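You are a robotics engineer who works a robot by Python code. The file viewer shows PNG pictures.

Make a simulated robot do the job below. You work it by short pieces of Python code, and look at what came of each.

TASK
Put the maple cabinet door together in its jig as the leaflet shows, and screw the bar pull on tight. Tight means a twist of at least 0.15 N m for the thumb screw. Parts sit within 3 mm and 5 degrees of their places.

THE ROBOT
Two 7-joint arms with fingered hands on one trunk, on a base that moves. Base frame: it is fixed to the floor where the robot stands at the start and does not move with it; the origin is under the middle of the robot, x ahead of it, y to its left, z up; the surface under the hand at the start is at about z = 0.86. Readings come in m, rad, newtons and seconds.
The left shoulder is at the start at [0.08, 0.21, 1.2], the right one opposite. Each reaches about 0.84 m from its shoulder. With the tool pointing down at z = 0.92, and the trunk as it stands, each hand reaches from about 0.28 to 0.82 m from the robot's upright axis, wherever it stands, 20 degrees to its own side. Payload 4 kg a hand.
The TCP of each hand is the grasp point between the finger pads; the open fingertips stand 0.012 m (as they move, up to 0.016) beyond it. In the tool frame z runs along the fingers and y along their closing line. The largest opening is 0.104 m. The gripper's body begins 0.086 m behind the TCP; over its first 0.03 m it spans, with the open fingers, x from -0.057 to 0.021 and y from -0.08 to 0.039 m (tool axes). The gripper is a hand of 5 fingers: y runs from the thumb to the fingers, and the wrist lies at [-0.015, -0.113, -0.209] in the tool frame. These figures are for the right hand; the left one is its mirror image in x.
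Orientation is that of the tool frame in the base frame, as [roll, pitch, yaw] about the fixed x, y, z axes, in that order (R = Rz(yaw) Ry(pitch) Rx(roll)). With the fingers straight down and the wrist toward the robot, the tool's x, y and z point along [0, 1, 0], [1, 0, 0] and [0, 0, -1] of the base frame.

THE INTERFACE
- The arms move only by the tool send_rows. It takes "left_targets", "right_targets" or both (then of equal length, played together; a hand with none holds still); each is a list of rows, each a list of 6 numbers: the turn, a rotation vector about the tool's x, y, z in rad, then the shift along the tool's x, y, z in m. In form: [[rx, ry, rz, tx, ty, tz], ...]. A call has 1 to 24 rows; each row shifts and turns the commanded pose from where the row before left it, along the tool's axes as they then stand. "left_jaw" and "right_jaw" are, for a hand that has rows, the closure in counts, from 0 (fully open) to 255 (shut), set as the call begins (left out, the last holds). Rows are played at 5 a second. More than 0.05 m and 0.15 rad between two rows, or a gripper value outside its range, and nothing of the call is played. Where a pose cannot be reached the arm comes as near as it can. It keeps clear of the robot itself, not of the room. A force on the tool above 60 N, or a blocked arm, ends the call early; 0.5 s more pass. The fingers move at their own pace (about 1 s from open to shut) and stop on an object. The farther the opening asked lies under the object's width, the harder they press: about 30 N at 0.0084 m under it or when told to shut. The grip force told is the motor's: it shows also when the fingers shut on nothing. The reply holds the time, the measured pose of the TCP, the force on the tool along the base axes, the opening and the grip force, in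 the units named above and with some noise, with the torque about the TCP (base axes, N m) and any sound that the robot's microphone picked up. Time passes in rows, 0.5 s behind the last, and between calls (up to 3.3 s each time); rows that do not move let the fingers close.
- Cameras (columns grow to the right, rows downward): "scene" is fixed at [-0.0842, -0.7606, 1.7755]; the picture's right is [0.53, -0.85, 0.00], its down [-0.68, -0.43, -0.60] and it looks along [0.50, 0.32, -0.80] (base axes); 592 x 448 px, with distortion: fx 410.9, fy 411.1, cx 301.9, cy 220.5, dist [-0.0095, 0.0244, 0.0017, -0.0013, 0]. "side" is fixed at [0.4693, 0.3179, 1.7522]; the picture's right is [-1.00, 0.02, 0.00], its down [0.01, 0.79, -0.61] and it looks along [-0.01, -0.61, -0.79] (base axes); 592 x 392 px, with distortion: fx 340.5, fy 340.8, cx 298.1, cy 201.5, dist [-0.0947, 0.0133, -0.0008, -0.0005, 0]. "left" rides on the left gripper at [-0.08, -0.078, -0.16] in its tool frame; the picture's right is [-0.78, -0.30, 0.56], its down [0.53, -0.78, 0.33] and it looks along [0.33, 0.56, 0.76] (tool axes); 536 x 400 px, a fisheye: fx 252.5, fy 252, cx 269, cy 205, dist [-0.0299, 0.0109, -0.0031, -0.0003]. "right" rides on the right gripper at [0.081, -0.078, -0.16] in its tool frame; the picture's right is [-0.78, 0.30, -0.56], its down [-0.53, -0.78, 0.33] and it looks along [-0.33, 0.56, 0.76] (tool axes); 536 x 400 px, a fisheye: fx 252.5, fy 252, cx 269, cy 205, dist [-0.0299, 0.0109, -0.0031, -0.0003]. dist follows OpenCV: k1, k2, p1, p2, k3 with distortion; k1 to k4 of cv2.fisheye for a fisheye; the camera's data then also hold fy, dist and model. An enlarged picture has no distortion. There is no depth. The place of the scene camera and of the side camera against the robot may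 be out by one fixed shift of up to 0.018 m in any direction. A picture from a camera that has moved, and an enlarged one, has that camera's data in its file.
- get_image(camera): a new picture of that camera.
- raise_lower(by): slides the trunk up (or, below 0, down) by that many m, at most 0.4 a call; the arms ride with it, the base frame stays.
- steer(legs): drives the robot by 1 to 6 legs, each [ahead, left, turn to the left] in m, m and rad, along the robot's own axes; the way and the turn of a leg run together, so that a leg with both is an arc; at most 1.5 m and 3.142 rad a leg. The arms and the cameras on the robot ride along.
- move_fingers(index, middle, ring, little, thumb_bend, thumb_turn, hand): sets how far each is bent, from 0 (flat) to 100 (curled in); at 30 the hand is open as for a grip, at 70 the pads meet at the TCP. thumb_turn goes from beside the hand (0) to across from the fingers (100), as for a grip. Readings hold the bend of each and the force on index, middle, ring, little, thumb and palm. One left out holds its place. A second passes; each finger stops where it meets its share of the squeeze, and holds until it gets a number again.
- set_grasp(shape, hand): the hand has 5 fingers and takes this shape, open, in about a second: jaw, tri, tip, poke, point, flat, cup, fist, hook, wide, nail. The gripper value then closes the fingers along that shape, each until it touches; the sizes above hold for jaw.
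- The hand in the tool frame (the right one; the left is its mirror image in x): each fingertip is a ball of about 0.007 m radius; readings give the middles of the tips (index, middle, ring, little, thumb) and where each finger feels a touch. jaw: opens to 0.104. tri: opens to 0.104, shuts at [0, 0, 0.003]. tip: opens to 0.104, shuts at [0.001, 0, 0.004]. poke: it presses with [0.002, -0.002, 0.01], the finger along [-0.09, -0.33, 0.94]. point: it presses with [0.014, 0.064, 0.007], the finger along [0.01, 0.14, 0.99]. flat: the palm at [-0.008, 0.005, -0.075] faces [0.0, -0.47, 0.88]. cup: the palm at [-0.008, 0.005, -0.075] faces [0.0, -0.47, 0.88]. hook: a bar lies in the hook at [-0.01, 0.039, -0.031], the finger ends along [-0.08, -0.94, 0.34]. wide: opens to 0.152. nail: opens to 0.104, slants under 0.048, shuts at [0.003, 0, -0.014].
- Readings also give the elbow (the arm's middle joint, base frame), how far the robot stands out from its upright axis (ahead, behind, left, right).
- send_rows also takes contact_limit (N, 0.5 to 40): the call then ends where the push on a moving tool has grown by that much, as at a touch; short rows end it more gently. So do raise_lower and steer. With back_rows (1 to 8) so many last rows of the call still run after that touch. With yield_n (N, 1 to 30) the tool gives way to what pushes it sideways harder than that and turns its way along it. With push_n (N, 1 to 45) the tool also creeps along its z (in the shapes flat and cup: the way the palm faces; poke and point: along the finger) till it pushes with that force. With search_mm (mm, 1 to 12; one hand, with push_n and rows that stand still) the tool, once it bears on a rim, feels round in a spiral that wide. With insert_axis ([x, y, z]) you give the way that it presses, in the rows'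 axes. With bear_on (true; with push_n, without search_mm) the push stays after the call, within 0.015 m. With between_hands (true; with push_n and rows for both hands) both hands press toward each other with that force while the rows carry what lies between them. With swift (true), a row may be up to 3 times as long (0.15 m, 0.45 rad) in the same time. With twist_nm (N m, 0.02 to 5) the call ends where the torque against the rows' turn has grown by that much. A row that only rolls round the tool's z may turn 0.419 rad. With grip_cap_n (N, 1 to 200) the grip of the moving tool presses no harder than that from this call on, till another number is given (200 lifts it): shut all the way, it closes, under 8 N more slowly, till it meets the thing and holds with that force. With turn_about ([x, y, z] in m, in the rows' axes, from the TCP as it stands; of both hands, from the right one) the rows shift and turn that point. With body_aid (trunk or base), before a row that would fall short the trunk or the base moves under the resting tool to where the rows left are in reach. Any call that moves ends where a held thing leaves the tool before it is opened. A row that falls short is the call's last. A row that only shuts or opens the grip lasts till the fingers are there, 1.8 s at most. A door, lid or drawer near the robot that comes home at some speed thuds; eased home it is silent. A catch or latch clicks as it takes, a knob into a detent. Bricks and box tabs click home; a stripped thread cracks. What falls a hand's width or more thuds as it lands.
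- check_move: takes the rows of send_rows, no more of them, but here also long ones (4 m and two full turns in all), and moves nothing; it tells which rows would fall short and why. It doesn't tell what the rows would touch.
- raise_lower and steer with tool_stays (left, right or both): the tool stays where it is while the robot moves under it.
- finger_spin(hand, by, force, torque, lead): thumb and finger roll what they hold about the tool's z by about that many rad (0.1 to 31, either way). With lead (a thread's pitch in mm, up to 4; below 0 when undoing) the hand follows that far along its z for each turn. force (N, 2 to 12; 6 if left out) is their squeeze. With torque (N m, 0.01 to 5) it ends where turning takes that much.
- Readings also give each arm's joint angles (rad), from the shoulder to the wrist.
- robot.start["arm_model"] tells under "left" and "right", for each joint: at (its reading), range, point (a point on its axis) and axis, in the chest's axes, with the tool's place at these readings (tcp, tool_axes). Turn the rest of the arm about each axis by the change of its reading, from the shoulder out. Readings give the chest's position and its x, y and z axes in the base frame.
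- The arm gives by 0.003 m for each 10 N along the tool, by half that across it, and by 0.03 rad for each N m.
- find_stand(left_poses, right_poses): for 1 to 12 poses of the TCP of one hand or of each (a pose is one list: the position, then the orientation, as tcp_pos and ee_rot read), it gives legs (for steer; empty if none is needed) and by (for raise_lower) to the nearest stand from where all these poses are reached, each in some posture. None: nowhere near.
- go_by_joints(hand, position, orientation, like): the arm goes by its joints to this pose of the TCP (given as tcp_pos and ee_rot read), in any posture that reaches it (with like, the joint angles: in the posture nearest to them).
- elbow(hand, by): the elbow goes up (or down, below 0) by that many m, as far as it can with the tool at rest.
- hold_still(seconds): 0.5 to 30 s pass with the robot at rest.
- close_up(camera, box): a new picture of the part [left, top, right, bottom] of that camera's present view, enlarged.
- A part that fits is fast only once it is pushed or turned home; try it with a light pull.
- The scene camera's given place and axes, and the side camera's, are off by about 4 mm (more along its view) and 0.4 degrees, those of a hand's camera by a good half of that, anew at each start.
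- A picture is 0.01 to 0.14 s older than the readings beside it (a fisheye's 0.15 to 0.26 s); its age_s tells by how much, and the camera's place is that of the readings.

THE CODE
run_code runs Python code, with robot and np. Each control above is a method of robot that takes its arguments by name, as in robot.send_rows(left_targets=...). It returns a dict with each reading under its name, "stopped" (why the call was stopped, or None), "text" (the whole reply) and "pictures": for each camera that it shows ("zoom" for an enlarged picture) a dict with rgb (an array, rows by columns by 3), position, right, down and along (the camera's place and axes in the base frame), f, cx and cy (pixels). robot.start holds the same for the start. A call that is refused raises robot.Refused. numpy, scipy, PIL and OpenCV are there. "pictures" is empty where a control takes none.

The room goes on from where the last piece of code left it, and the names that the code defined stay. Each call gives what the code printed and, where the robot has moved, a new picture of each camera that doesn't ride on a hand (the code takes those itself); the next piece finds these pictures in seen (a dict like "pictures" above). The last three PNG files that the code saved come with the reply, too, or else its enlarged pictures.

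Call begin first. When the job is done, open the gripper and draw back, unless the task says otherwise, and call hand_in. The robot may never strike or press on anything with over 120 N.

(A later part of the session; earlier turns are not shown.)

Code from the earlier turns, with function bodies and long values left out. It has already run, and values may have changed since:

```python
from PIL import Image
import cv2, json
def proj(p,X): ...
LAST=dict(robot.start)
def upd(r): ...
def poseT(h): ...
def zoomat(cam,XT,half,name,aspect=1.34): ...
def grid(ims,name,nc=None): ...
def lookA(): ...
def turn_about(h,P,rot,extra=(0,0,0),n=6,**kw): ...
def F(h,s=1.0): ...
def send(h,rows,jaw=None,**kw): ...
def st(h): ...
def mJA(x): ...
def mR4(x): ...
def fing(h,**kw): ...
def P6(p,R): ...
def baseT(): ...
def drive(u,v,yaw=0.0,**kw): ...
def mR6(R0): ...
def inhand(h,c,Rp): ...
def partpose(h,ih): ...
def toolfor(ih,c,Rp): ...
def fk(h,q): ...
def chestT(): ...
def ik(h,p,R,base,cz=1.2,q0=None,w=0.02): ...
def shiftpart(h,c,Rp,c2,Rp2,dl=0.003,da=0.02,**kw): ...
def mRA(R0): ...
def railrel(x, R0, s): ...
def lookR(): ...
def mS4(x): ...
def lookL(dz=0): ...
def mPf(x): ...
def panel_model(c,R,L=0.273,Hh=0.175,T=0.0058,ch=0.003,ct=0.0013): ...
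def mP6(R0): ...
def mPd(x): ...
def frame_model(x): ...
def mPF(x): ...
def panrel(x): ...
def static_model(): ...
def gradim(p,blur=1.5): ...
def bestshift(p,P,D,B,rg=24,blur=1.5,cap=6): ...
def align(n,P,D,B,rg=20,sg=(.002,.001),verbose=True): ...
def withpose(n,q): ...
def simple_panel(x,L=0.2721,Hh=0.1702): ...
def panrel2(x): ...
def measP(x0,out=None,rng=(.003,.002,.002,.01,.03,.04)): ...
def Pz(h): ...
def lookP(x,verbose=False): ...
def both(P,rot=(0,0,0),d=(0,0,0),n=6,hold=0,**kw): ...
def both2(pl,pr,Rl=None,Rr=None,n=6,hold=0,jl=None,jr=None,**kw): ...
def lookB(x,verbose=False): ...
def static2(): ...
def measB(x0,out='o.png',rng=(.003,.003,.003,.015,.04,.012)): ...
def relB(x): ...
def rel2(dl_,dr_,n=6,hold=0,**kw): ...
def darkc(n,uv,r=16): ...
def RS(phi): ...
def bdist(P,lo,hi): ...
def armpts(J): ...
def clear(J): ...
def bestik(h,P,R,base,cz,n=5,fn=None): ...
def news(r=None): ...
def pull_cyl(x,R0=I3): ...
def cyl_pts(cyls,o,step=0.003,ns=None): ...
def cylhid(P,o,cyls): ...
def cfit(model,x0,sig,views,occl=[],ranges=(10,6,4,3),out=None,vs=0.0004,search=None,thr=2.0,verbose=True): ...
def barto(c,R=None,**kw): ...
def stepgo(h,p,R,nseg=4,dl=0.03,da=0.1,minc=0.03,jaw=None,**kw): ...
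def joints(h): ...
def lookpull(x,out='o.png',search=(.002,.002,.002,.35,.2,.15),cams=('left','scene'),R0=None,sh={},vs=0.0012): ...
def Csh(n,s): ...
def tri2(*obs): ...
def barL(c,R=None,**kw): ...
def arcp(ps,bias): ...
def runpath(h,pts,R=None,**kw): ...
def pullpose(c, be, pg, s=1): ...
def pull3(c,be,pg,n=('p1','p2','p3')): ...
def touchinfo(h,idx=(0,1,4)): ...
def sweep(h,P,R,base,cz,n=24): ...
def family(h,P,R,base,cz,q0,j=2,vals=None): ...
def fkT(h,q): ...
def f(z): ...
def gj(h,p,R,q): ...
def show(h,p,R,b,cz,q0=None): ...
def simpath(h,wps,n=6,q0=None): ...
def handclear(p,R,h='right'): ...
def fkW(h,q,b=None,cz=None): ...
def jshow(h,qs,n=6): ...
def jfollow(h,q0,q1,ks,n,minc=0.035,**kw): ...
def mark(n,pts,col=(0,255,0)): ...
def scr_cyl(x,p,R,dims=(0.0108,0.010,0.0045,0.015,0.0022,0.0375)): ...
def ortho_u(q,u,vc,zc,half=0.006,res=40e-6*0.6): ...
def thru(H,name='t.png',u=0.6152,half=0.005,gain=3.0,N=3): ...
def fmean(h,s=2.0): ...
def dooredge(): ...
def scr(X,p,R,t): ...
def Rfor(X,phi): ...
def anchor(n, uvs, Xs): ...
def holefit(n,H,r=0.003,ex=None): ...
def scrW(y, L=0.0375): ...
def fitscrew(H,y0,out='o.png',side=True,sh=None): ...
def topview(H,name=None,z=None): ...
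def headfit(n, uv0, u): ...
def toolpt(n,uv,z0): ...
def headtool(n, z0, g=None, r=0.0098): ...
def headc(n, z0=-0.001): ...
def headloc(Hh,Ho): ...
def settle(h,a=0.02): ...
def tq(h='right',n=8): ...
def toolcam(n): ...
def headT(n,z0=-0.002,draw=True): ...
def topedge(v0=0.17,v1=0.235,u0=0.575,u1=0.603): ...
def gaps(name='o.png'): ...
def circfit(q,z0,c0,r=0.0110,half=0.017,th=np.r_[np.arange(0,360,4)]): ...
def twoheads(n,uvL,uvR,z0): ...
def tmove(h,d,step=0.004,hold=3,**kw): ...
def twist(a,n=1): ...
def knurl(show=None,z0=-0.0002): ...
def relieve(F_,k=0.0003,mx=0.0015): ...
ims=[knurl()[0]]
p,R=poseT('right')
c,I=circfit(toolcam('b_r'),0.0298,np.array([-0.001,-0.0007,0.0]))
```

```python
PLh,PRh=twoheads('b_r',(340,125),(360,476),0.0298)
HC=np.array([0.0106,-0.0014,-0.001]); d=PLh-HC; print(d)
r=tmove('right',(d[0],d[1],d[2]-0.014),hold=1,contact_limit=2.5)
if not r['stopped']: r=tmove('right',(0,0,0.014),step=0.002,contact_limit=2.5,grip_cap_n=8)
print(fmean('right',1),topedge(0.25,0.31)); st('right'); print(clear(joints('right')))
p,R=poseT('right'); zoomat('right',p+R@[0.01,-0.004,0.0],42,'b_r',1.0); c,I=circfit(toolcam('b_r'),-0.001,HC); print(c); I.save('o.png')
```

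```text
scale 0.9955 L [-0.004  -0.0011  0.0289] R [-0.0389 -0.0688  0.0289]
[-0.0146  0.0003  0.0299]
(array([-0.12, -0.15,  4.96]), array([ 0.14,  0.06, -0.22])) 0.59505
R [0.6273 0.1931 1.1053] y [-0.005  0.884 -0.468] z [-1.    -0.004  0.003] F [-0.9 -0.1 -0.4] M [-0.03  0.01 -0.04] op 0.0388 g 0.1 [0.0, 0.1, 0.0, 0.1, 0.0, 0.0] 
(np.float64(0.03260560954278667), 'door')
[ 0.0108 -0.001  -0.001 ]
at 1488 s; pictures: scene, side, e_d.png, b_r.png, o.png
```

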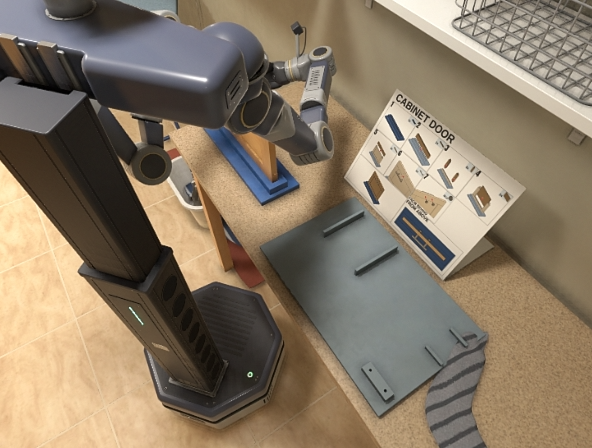

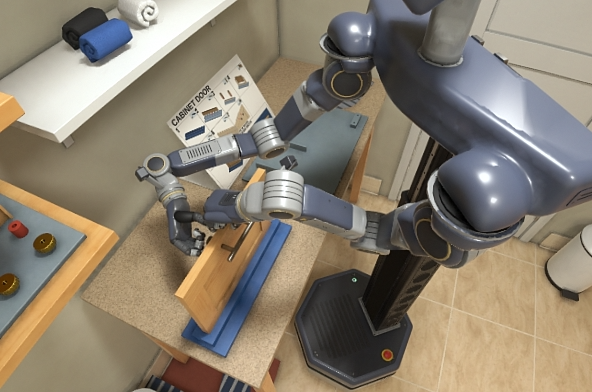

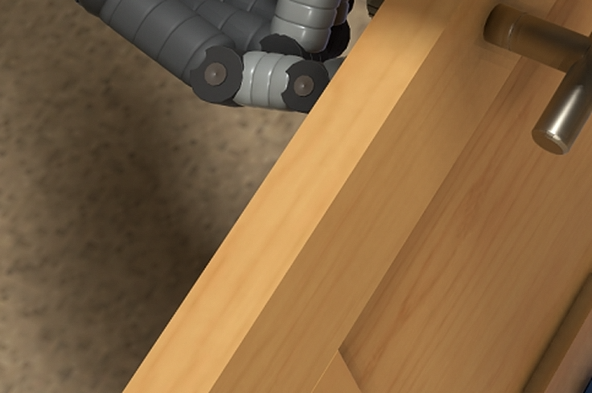

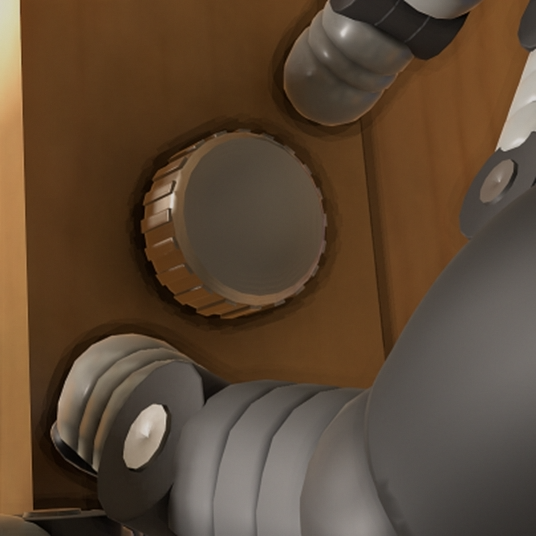

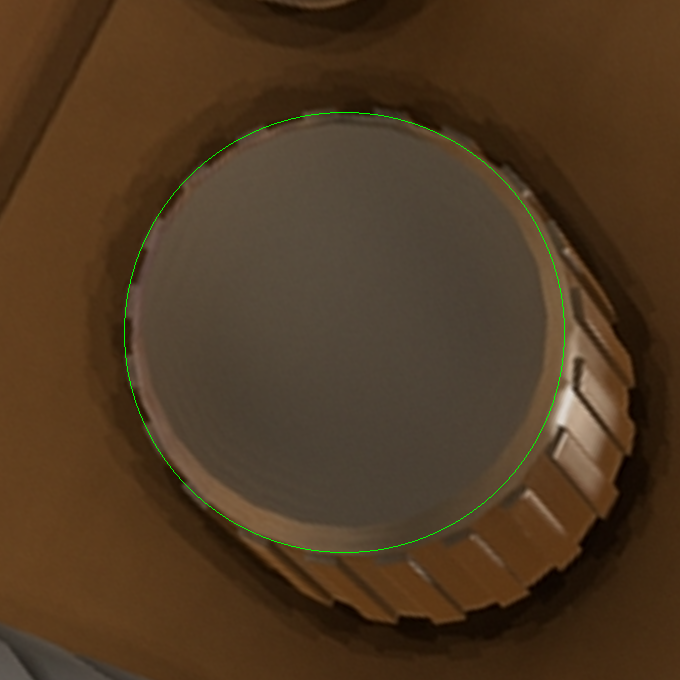

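```python
def kn(c=None):
    c=HC if c is None else c
    p,R=poseT('right'); zoomat('right',p+R@[c[0],c[1],0.003],26,'k_r',1.0); q=toolcam('k_r')
    res=6e-5; n=560; gg=(np.arange(n)-n/2+.5)*res; XX,YY=np.meshgrid(c[0]+gg,c[1]-gg)
    uv=proj(q,np.c_[XX.ravel(),YY.ravel(),np.full(XX.size,c[2])]).reshape(n,n,2).astype(np.float32)
    im=cv2.remap(np.asarray(q['rgb']),uv[...,0],uv[...,1],cv2.INTER_CUBIC); phi=np.arctan2(-R[2,1],R[1,1])
    return Image.fromarray(np.clip(cv2.warpAffine(im,cv2.getRotationMatrix2D((n/2,n/2),np.degrees(phi),1.0),(n,n))*1.6,0,255).astype(np.uint8))
def squeeze(cap,v=76):
    send('right',[[0.]*6],grip_cap_n=cap); r=upd(robot.move_fingers(hand='right',index=v,thumb_bend=v)); news(r); print('cap',cap,end=' '); M_,F_=tq(n=5); touchinfo('right',(0,4)); return M_,F_
ims=[kn()]
for cap in(8,14):
    M_,F_=squeeze(cap); ims.append(kn())
    if np.linalg.norm(F_)>6 or LAST['right_finger forces'][0]<1: break
print(topedge(0.25,0.31)); grid(ims,'o.png')
```

```text
cap 8 M [0.056 0.045 0.024] +- [0.015 0.009 0.004] F [ 0.54 -3.21  1.01] Fleft [-0.21  1.12  5.3 ] [2.8, 0.1, 0.0, 0.1, 5.9, 0.0]
0: tip [ 6.8 16.3  2.1] d [ 1.4 -5.3 -0.5] ang -5 | 4: tip [ 16.1 -14.2   3.3] d [-0.9  4.7  0.3] ang 4 [2.8, 0.1, 0.0, 0.1, 5.9, 0.0]
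cap 14 M [ 0.062 -0.025 -0.004] +- [0.009 0.006 0.006] F [-0.6   1.42  8.15] Fleft [ 1.2  -0.22  4.83] [7.2, 0.1, 0.0, 0.0, 12.2, 0.0]
0: tip [ 6.9 14.6  2. ] d [-1.  -4.9  0.3] ang 4 | 4: tip [19.9 -6.9  1.4] d [-2.4  0.6 -0.4] ang -34 [7.2, 0.1, 0.0, 0.0, 12.2, 0.0]
0.59537
at 1496 s; pictures: scene, side, k_r.png, e_d.png, o.png
```

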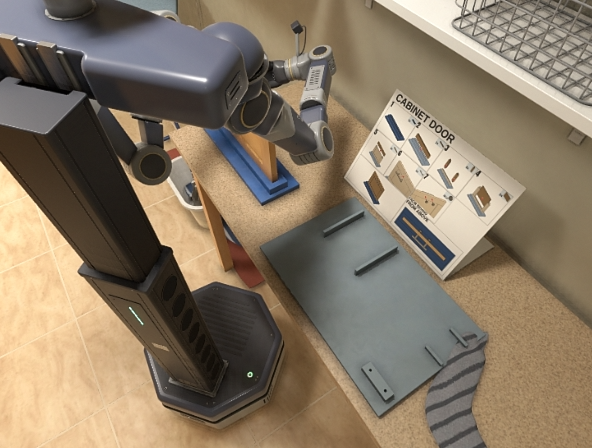

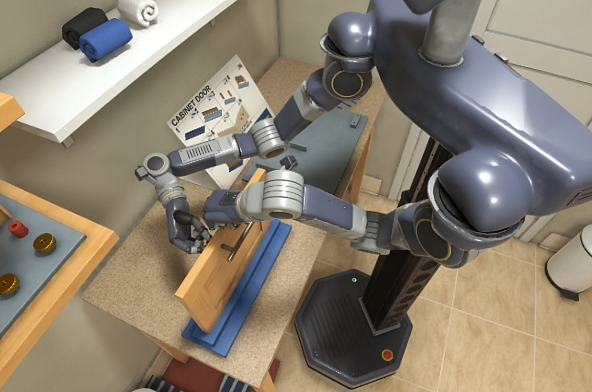

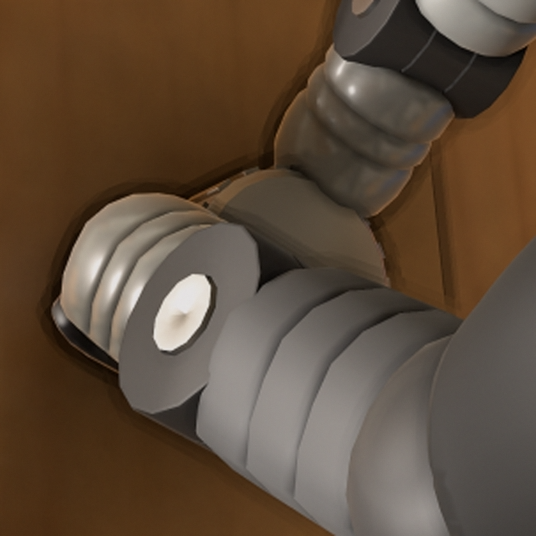

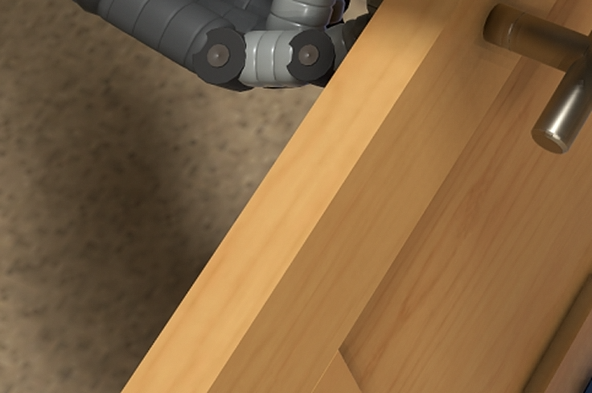

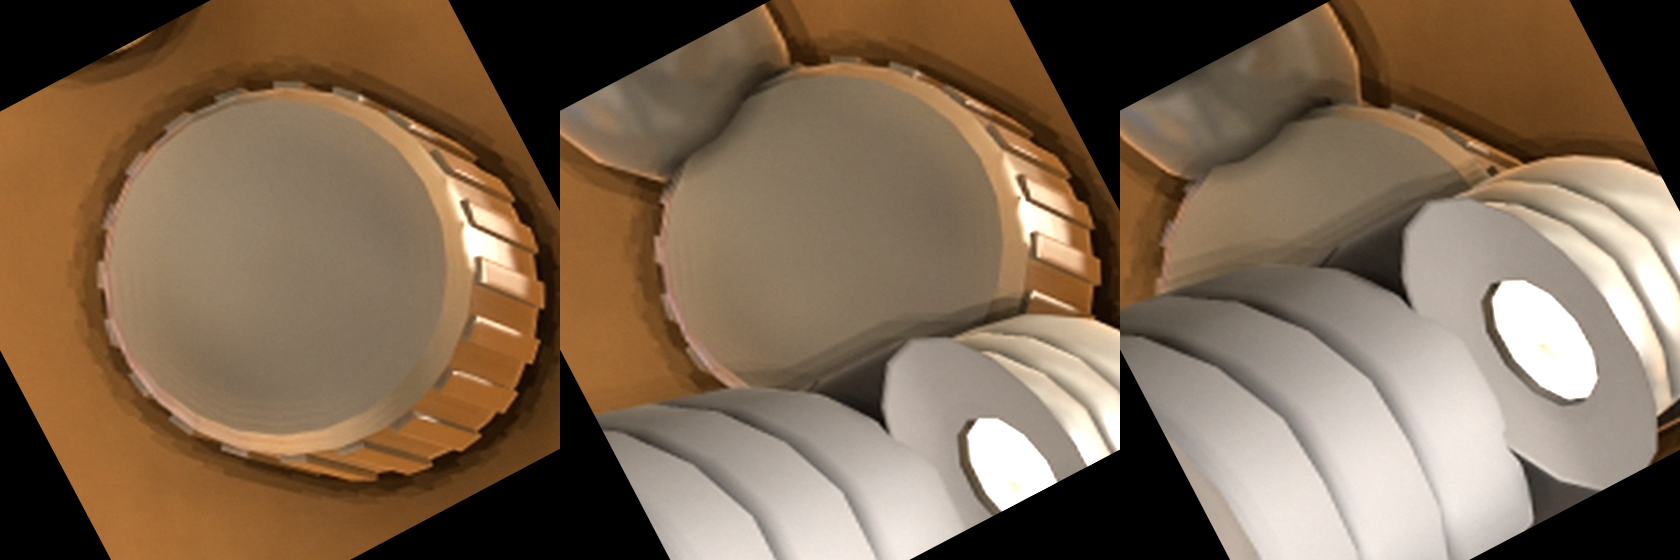

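```python
fing('right',index=55,thumb_bend=55); print(fmean('right',1))
r=tmove('right',(0,0,-0.018),step=0.003,contact_limit=3)
fing('right',thumb_turn=100)
r=tmove('right',(0.0108,-0.0003,0),step=0.004,jaw=184,grip_cap_n=8); upd(robot.hold_still(seconds=1)); st('right'); print(LAST['right_shape'],LAST['right_fingertips'])
p,R=poseT('right'); zoomat('right',p+R@[0,-0.004,0.01],42,'b_r',1.0); c,I=circfit(toolcam('b_r'),0.017,np.array([0,-0.0007,0])); print(c); I.save('o.png')
```

```text
[57.0, 93.0, 95.0, 96.0, 56.0, 91.0] [[0.0056, 0.0248, 0.0033], [-0.0079, -0.0035, -0.0468], [-0.0252, -0.0069, -0.0559], [-0.0369, -0.0082, -0.0619], [0.0171, -0.0293, 0.003]] [0.1, 0.1, 0.0, 0.1, 0.0, 0.1] 0.0407 0.1
(array([0.08, 0.05, 4.77]), array([-0.11, -0.14, -0.01]))
[56.0, 93.0, 95.0, 96.0, 54.0, 100.0] [[0.0061, 0.026, 0.0036], [-0.0079, -0.0035, -0.0468], [-0.0252, -0.0069, -0.0559], [-0.0369, -0.0082, -0.0619], [0.0, -0.028, 0.0027]] [0.0, 0.1, 0.0, 0.1, 0.0, 0.1] 0.0389 0.1
R [0.6474 0.1987 1.1153] y [-0.004  0.883 -0.469] z [-1.    -0.002  0.005] F [-0.2 -0.1 -0.3] M [ 0.   -0.01  0.03] op 0.0263 g 0.1 [0.0, 0.0, 0.0, 0.0, 0.0, 0.0] 
tip [[0.0013, 0.0209, 0.0042], [-0.0087, -0.0035, -0.0471], [-0.0253, -0.0069, -0.0552], [-0.036, -0.0077, -0.062], [-0.0004, -0.0221, 0.0032]]
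[ 0.001  -0.0019  0.017 ]
at 1504 s; pictures: scene, side, b_r.png, o.png
```

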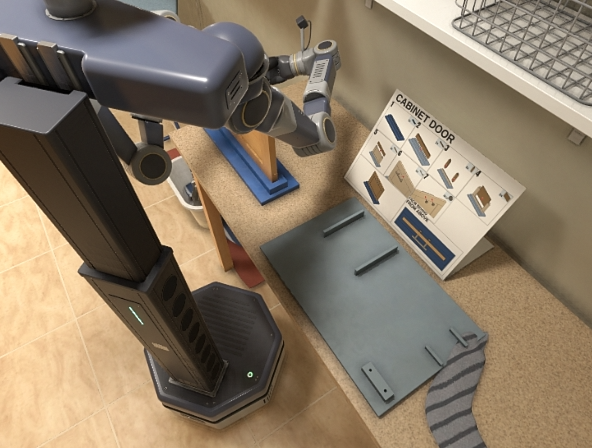

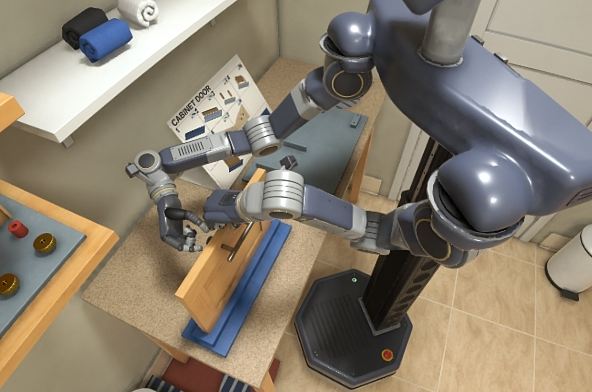

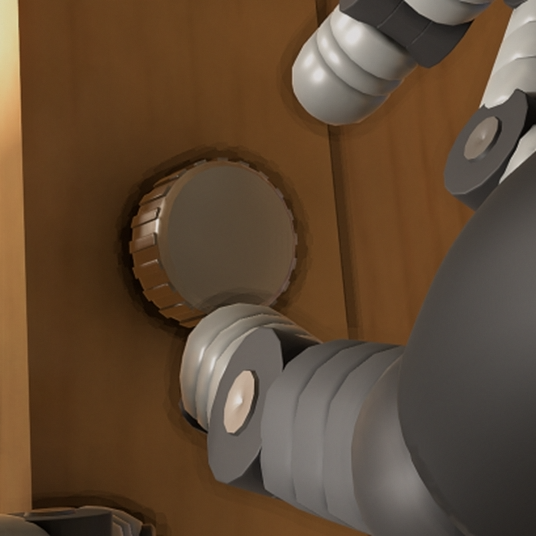

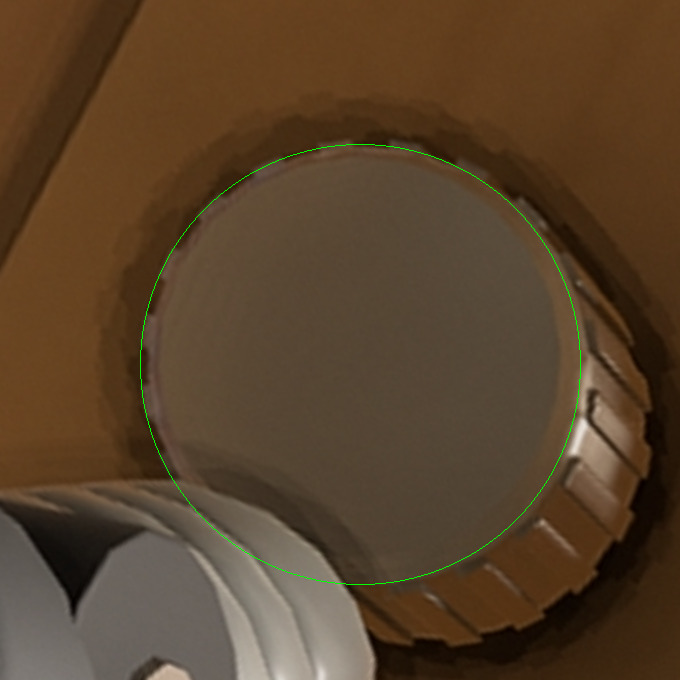

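```python
r=tmove('right',(0.0006,-0.001,0.004),hold=1,contact_limit=2.5)
if not r['stopped']: r=tmove('right',(0,0,0.0142),step=0.002,contact_limit=2.5)
print(fmean('right',1),topedge(0.25,0.31)); HC=np.array([0.0004,-0.0009,-0.0012])
p,R=poseT('right'); zoomat('right',p+R@[0,-0.004,0.0],42,'b_r',1.0); c,I=circfit(toolcam('b_r'),HC[2],HC); print(c); ims=[kn()]
for cap in(8,16,26):
    r=send('right',[[0.]*6]*7,jaw=255,grip_cap_n=cap); print(cap,fmean('right',1),LAST['right_finger forces'],LAST['right_opening']); touchinfo('right',(0,4))
fing('right',little=100); M0,F0=tq(n=4); ims.append(kn()); grid(ims,'o.png')
```

```text
(array([-0.24, -0.33,  4.96]), array([-0.15,  0.33,  0.19])) 0.59512
[ 0.0006  0.0004 -0.0012]
8 (array([ 0.52, -0.63,  4.99]), array([-0.63,  1.59, -0.19])) [8.6, 0.1, 0.0, 0.1, 7.2, 0.1] 0.0171
0: tip [ 0.1 15.6  3.9] d [ 0.2 -4.3  0.4] ang 5 | 4: tip [  0.3 -16.6   2.8] d [-0.4  5.   0.5] ang 6 [8.6, 0.1, 0.0, 0.1, 7.2, 0.1]
16 (array([ 0.43, -0.58,  5.08]), array([-1.17,  0.96,  0.28])) [15.5, 0.0, 0.1, 0.0, 14.5, 0.0] 0.016
0: tip [ 0.1 15.6  3.9] d [-0.1 -4.4  0. ] ang 0 | 4: tip [ -0.5 -16.3   3.3] d [ 0.6  5.9 -0.2] ang -2 [15.5, 0.0, 0.1, 0.0, 14.5, 0.0]
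26 (array([ 0.69, -0.8 ,  4.99]), array([-0.88,  0.86, -0.16])) [24.5, 0.0, 0.0, 0.0, 23.6, 0.1] 0.0145
0: tip [ 0.8 14.   4.3] d [-0.3 -2.8 -0.9] ang -18 | 4: tip [  0.2 -15.3   3.1] d [-0.3  4.  -1.2] ang -17 [24.5, 0.0, 0.0, 0.0, 23.6, 0.1]
[64.0, 100.0, 100.0, 100.0, 64.0, 100.0] [[0.0008, 0.014, 0.0043], [-0.0088, -0.0027, -0.0586], [-0.0246, -0.0047, -0.0659], [-0.0348, -0.0101, -0.0676], [0.0002, -0.0153, 0.0031]] [24.6, 0.0, 0.0, 0.0, 23.6, 0.1] 0.0149 23.9
M [ 0.007 -0.033 -0.022] +- [0.008 0.009 0.004] F [-0.71  0.72  0.02] Fleft [ 0.54 -0.49  4.8 ] [24.6, 0.0, 0.0, 0.0, 23.6, 0.0]
at 1519 s; pictures: scene, side, b_r.png, k_r.png, o.png
```

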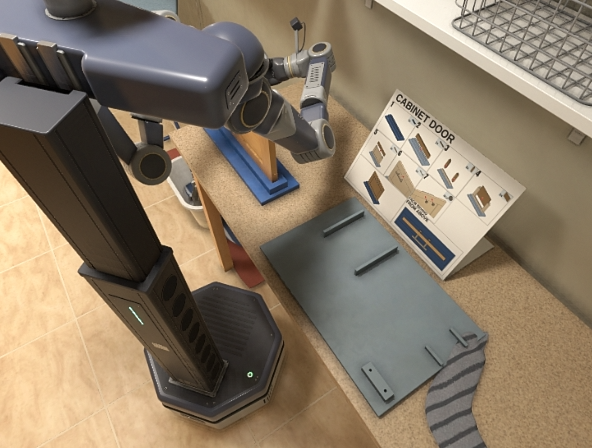

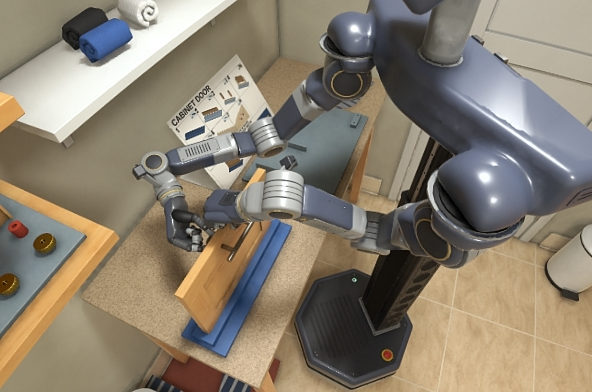

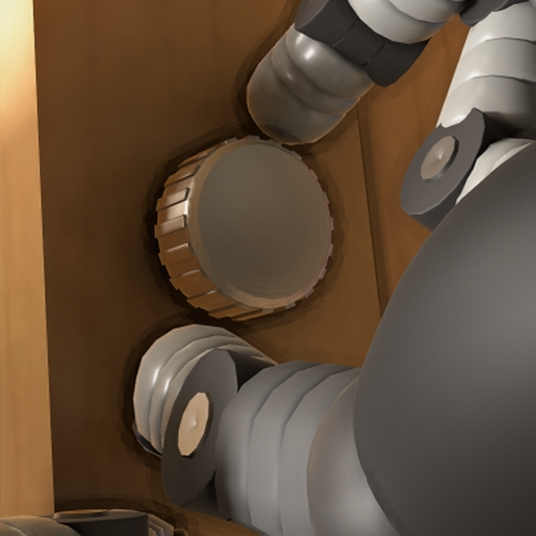

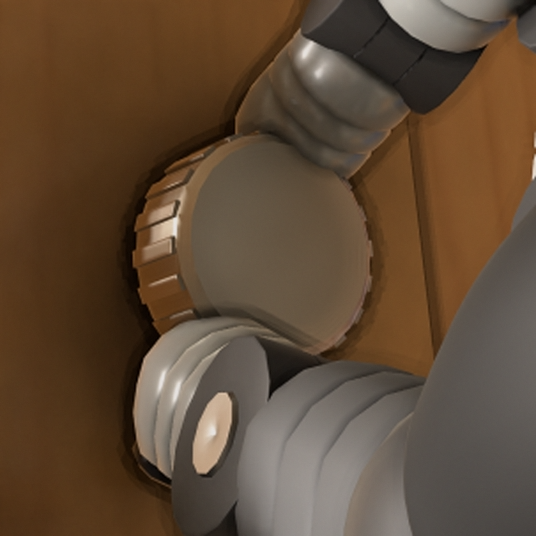

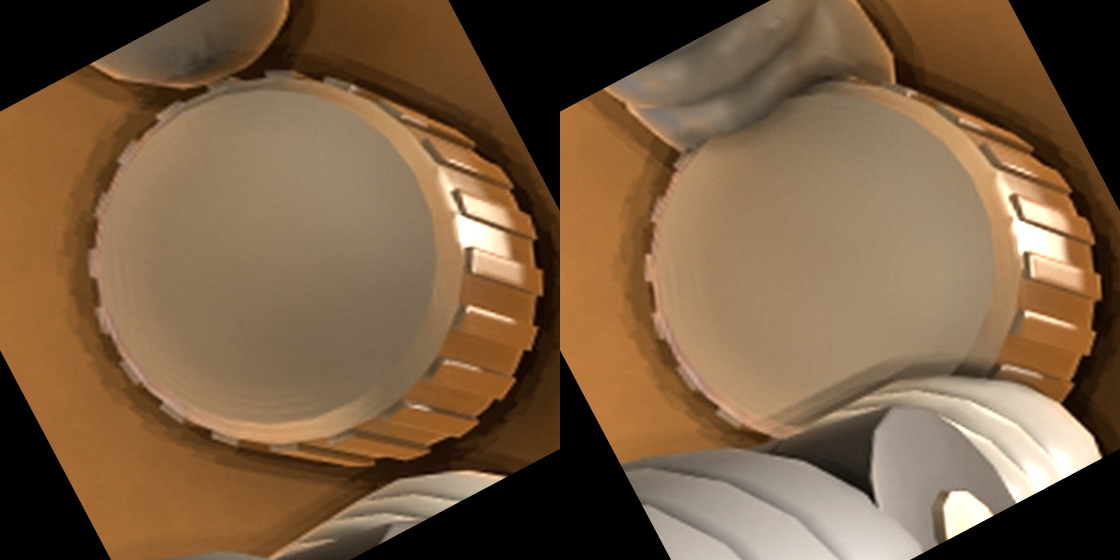

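```python
def tqs(n=5):
    M_,F_=tq(n=n); R=poseT('right')[1]; Ft=R.T@F_; print('   F tool',Ft.round(1),'tips',LAST['right_fingertips'][0],LAST['right_fingertips'][4],'turn',LAST['right_bend'][5]); return M_,Ft
r=send('right',[[0,0,0.025,-0.0003,0,0]]*2+[[0.]*6]*2); M_,Ft=tqs()
r=upd(robot.move_fingers(hand='right',thumb_turn=97)); news(r); M_,Ft=tqs()
ims=[ims[1],kn()]; grid(ims,'o.png')
```

```text
M [ 0.054  0.007 -0.002] +- [0.004 0.006 0.012] F [-0.14  1.3   1.33] Fleft [ 0.02 -0.56  4.96] [24.8, 0.0, 0.1, 0.0, 24.1, 0.0]
   F tool [1.8 0.4 0.1] tips [0.0008, 0.014, 0.0043] [-0.0008, -0.0155, 0.0023] turn 100.0
M [ 0.11  -0.069 -0.016] +- [0.013 0.009 0.005] F [-0.82 -2.29 -4.67] Fleft [-0.1   1.27  6.13] [24.8, 0.0, 0.1, 0.0, 22.2, 0.1]
   F tool [-5.2  0.4  0.8] tips [0.0002, 0.0144, 0.0038] [0.0056, -0.0156, 0.0028] turn 99.0
at 1526 s; pictures: scene, side, k_r.png, o.png
```

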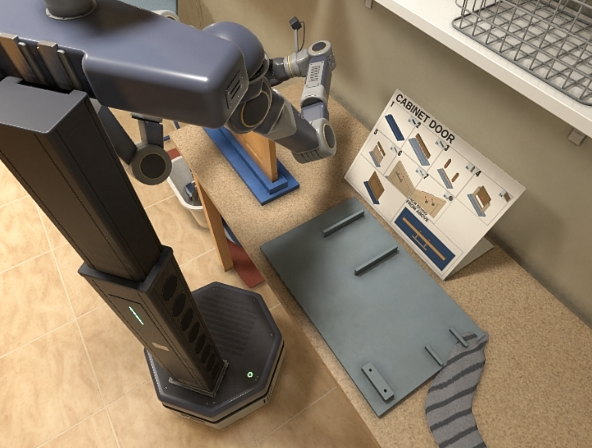

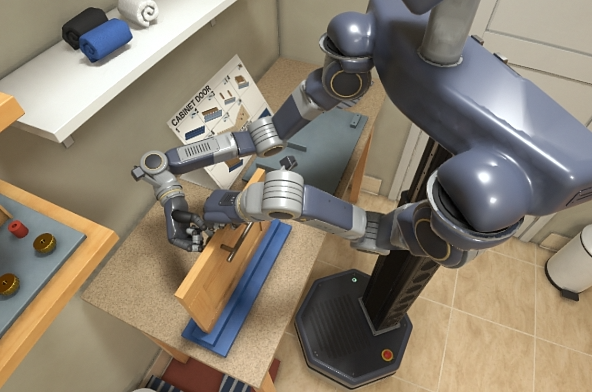

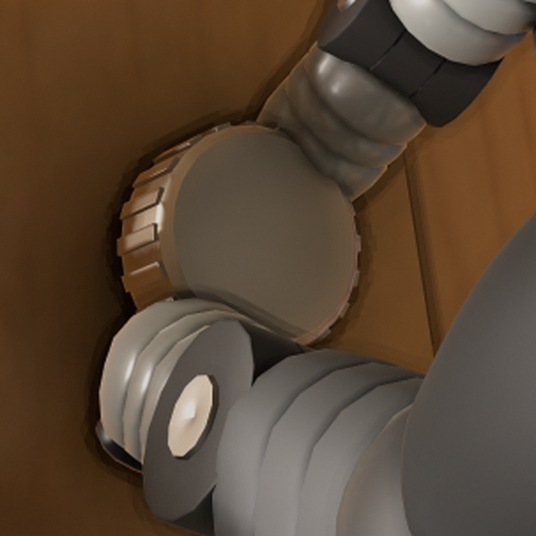

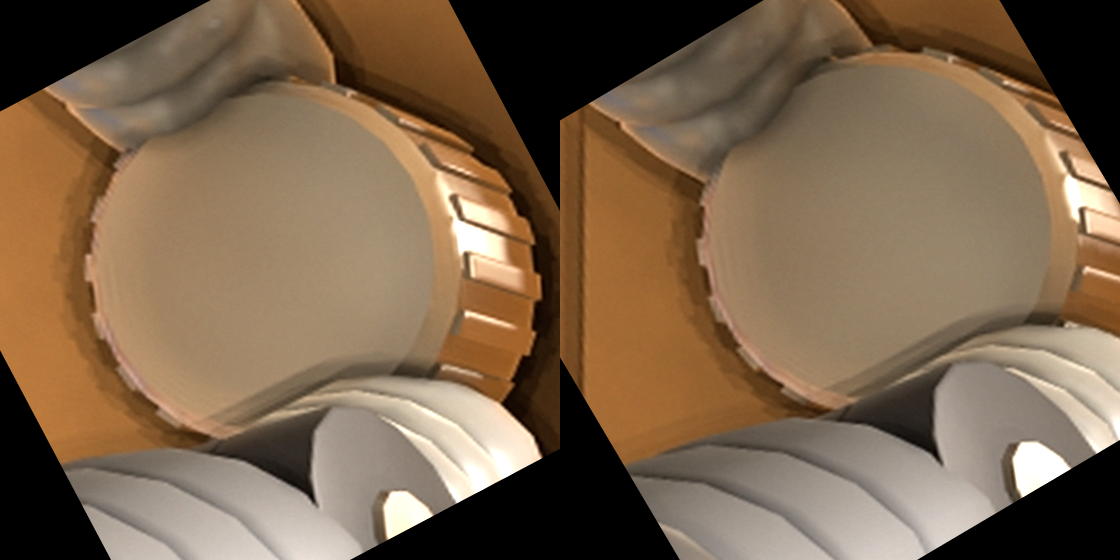

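```python
HC=np.array([0.004,-0.0005,-0.0012]); ims=[kn()]; tot=0
for k in range(5):
    d=np.clip((Ft-np.array([1.5,0,0]))*[0.0003,0.0002,0],-0.0015,0.0015); HC=HC-d*0.5
    r=send('right',[[0,0,0.025]+[float(a) for a in d/2]]*2+[[0.]*6]*2,turn_about=[float(HC[0]),float(HC[1]),0.0]); tot+=0.05; print('%.2f'%tot,end=' '); M_,Ft=tqs(4); ims.append(kn())
    if r['stopped'] or M_[0]>0.21 or np.linalg.norm(Ft)>8: break
print(topedge(0.25,0.31),clear(joints('right'))); grid(ims,'o.png',nc=3)
```

```text
0.05 M [ 0.146 -0.049  0.002] +- [0.009 0.011 0.005] F [-0.6  -2.35 -0.62] Fleft [-0.19  1.17  5.97] [22.4, 0.0, 0.1, 0.0, 22.4, 0.0]
   F tool [-1.8 -1.6  0.6] tips [0.0002, 0.0144, 0.0038] [0.0066, -0.016, 0.0027] turn 98.0
0.10 M [ 0.194 -0.058 -0.025] +- [0.008 0.006 0.008] F [-1.18 -0.95 -1.95] Fleft [0.04 0.3  5.32] [24.3, 0.0, 0.0, 0.0, 22.1, 0.1]
   F tool [-2.1  0.4  1.2] tips [0.001, 0.0142, 0.0039] [0.0063, -0.0149, 0.0033] turn 98.0
0.15 M [ 0.201 -0.049 -0.01 ] +- [0.008 0.011 0.006] F [-1.39 -2.04  0.13] Fleft [1.05 0.6  5.22] [22.5, 0.1, 0.0, 0.1, 22.7, 0.0]
   F tool [-1.2 -1.7  1.4] tips [0.0005, 0.0138, 0.0043] [0.0066, -0.0141, 0.0029] turn 98.0
0.20 M [ 0.121 -0.074 -0.028] +- [0.003 0.006 0.002] F [-1.04 -1.92 -0.98] Fleft [0.28 0.83 5.72] [23.5, 0.0, 0.0, 0.0, 20.9, 0.0]
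   F tool [-2.  -0.8  1. ] tips [-0.0007, 0.0147, 0.0043] [0.0105, -0.0145, 0.0026] turn 97.0
0.25 M [ 0.117 -0.106 -0.008] +- [0.006 0.012 0.006] F [-1.51 -1.9  -0.93] Fleft [0.64 0.64 5.34] [23.4, 0.0, 0.0, 0.0, 20.9, 0.1]
   F tool [-2.  -0.7  1.5] tips [0.0004, 0.0125, 0.0043] [0.0096, -0.0139, 0.003] turn 97.0
0.59547 (np.float64(0.03849482571325827), 'door')
at 1541 s; pictures: scene, side, k_r.png, e_d.png, o.png
```

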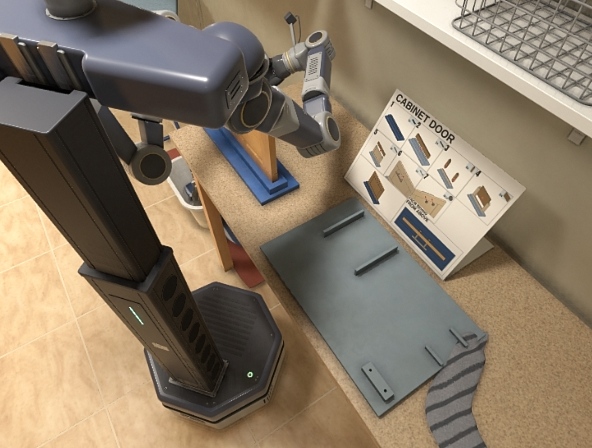

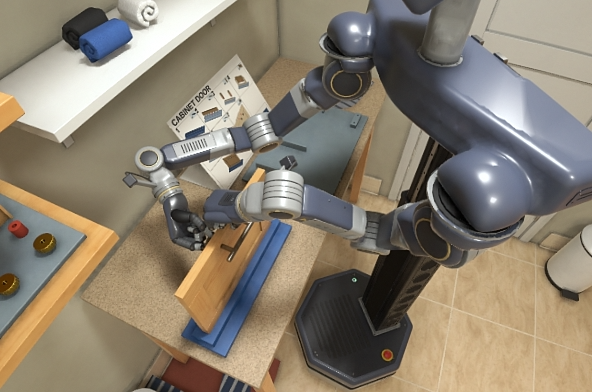

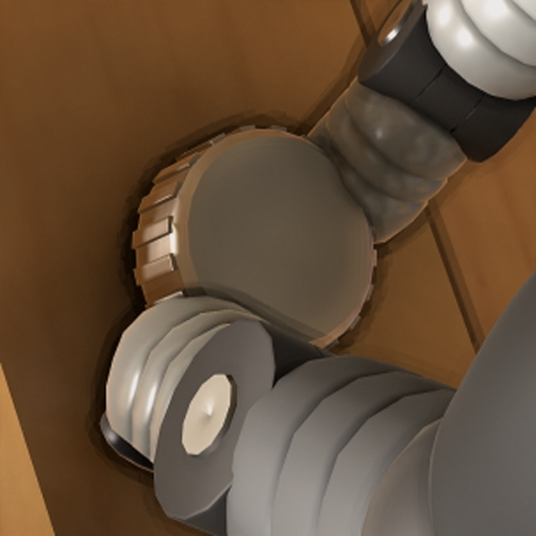

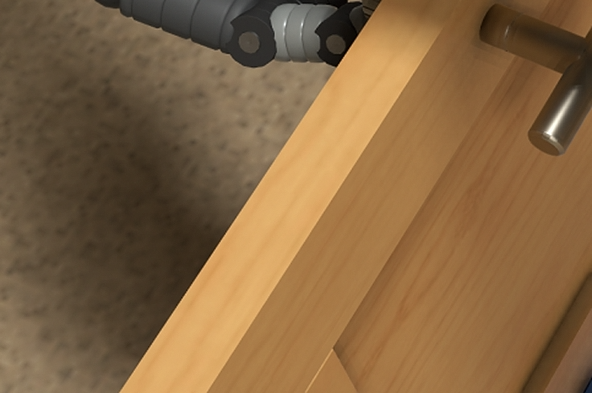

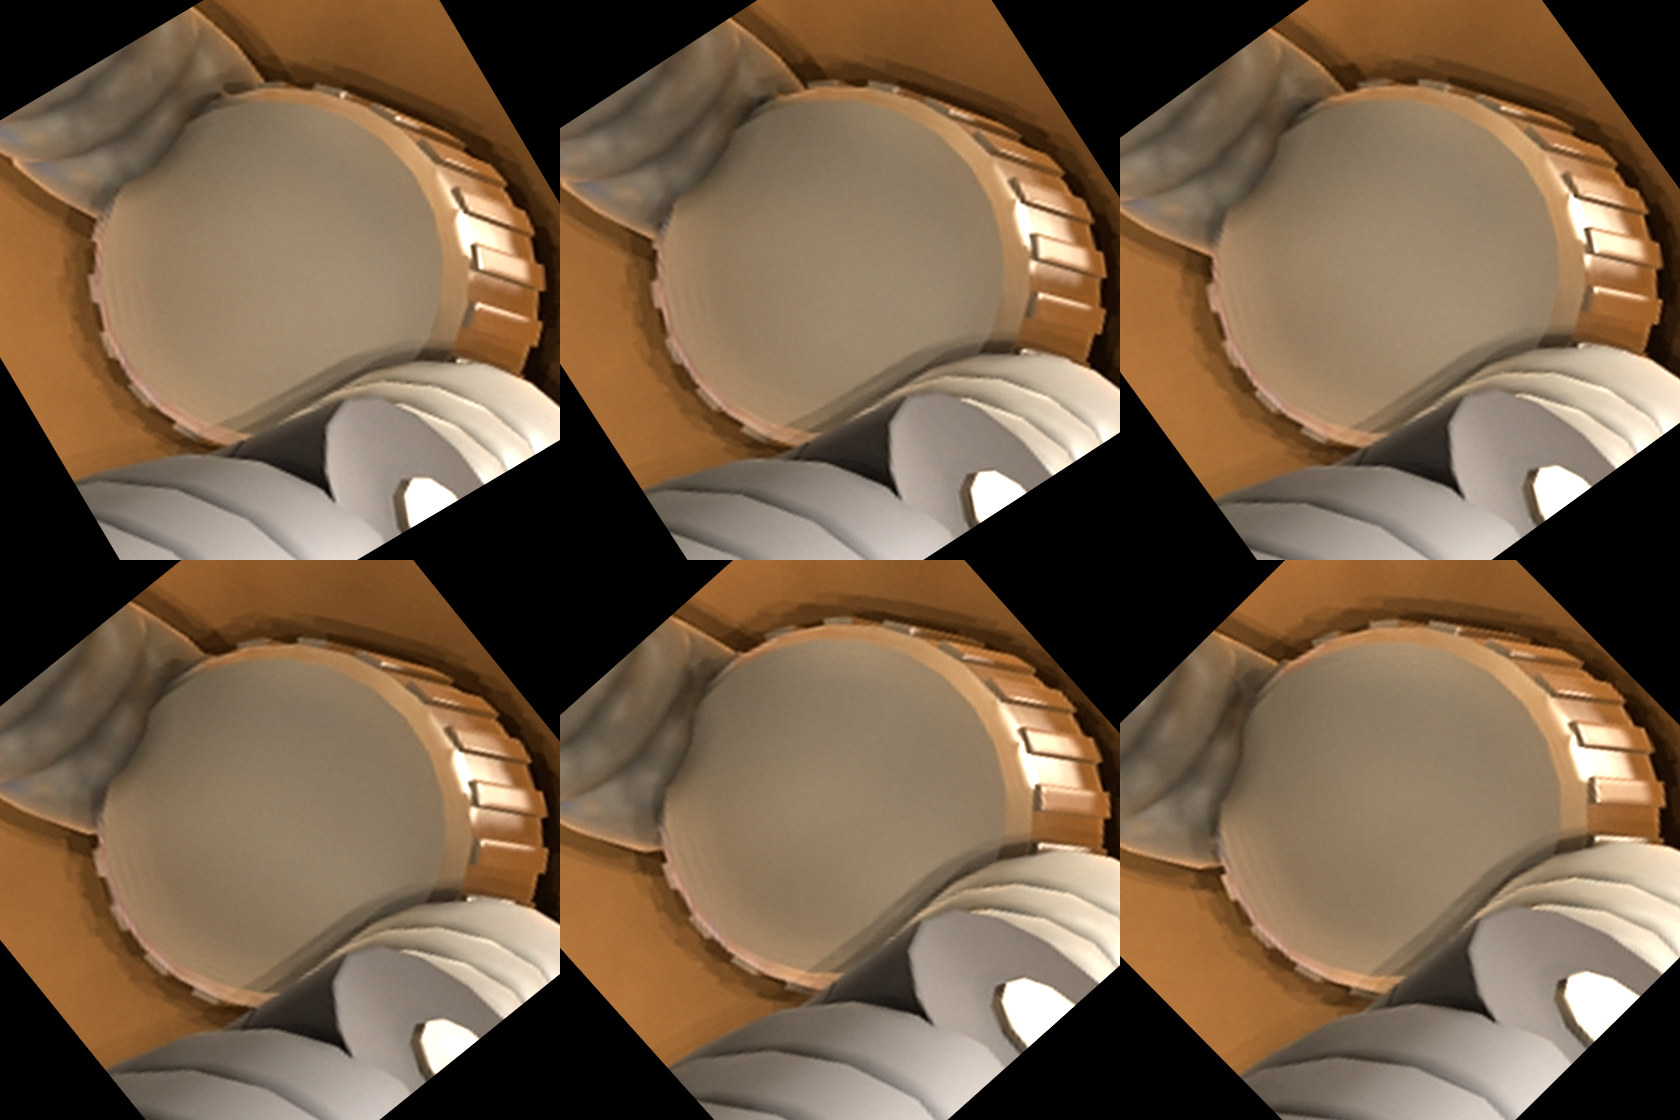

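```python
print([k for k in LAST.keys() if not k.startswith(('left_','right_','stopped in'))])
print(LAST['text'])
touchinfo('right',(0,4))
zoomat('side',(0.622,0.2,1.118),13,'b_d',1.0); zoomat('left',(0.625,0.19,1.13),40,'b_l',1.0)
p,R=poseT('right'); zoomat('right',p+R@[0.004,-0.004,0.0],36,'b_r',1.0)
```

```text
['stopped', 'text', 'time', 'trunk travel left (down, up)', 'robot x, y, heading', 'stands out', 'chest position', 'chest axes', 'pictures', 'arm_model', "left joints allow a turn about the tool's z of", "right joints allow a turn about the tool's z of", 'right hand out of reach, approached as far as the arm can', 'stops so far', 'left hand out of reach, approached as far as the arm can', 'fingers rolled', 'strokes']
time: 1540.8
left_tcp_pos: [0.6128, -0.1136, 1.1361]
left_ee_rot: [2.964, -0.002, 1.148]
left_ft_force: [1.4, 0.7, 5.8]
left_mean force: [0.62, 0.41, 5.37]
left_torque: [0.02, 0.01, 0.03]
left_opening: 0.0146
left_grasp_force: 21.0
left_shape: fingers
left_bend: [64.0, 65.0, 100.0, 100.0, 65.0, 100.0]
left_finger forces: [10.5, 11.2, 0.0, 0.0, 20.8, 0.1]
left_fingertips: [[-0.0091, 0.0136, 0.0035], [0.0083, 0.0146, 0.004], [0.0251, -0.0038, -0.0656], [0.0354, -0.0093, -0.0682], [0.0004, -0.0136, 0.0032]]
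left_touch: [[-0.0099, 0.0097, 0.003], [0.0085, 0.0094, 0.0028], -, -, [-0.0008, -0.0098, 0.0038]]
left_joint angles: [-1.363, 0.6, 0.915, 2.07, -0.201, -1.63, -0.461]
left_elbow: [0.2831, -0.1003, 1.1028]
right_tcp_pos: [0.6514, -0.0841, 1.1126]
right_ee_rot: [-1.576, -0.791, 1.15]
right_ft_force: [-2.5, -0.6, -0.4]
right_mean force: [-2.28, -1.2, -0.82]
right_torque: [0.08, -0.12, 0.01]
right_opening: 0.0145
right_grasp_force: 22.4
right_shape: fingers
right_bend: [65.0, 100.0, 100.0, 100.0, 64.0, 97.0]
right_finger forces: [23.4, 0.0, 0.0, 0.0, 20.9, 0.1]
right_fingertips: [[0.0004, 0.0125, 0.0043], [-0.0088, -0.0027, -0.0586], [-0.0246, -0.0047, -0.0659], [-0.0369, -0.0095, -0.0668], [0.0096, -0.0139, 0.003]]
right_touch: [[0.0023, 0.0102, 0.0038], -, -, -, [0.0098, -0.01, 0.0016]]
right_joint angles: [0.438, 0.815, -0.777, 1.025, 1.676, -1.759, 0.674]
right_elbow: [0.5443, -0.3982, 1.1415]
trunk travel left (down, up): [-0.732, 0.108]
robot x, y, heading: [0.2053, -0.1729, 0.277]
stands out: [0.605, 0.27, 0.292, 0.38]
chest position: [0.2068, -0.1743, 1.3558]
chest axes: [[0.9616, 0.2746, -0.0022], [-0.2746, 0.9616, 0.001], [0.0024, -0.0003, 1.0]]
stops so far: 1
0: tip [ 0.4 12.5  4.3] d [ 1.9 -2.3 -0.5] ang -12 | 4: tip [  9.6 -13.9   3. ] d [ 0.2  3.9 -1.4] ang -20 [23.4, 0.0, 0.0, 0.0, 20.9, 0.1]
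at 1541 s; pictures: b_d.png, b_l.png, b_r.png
```

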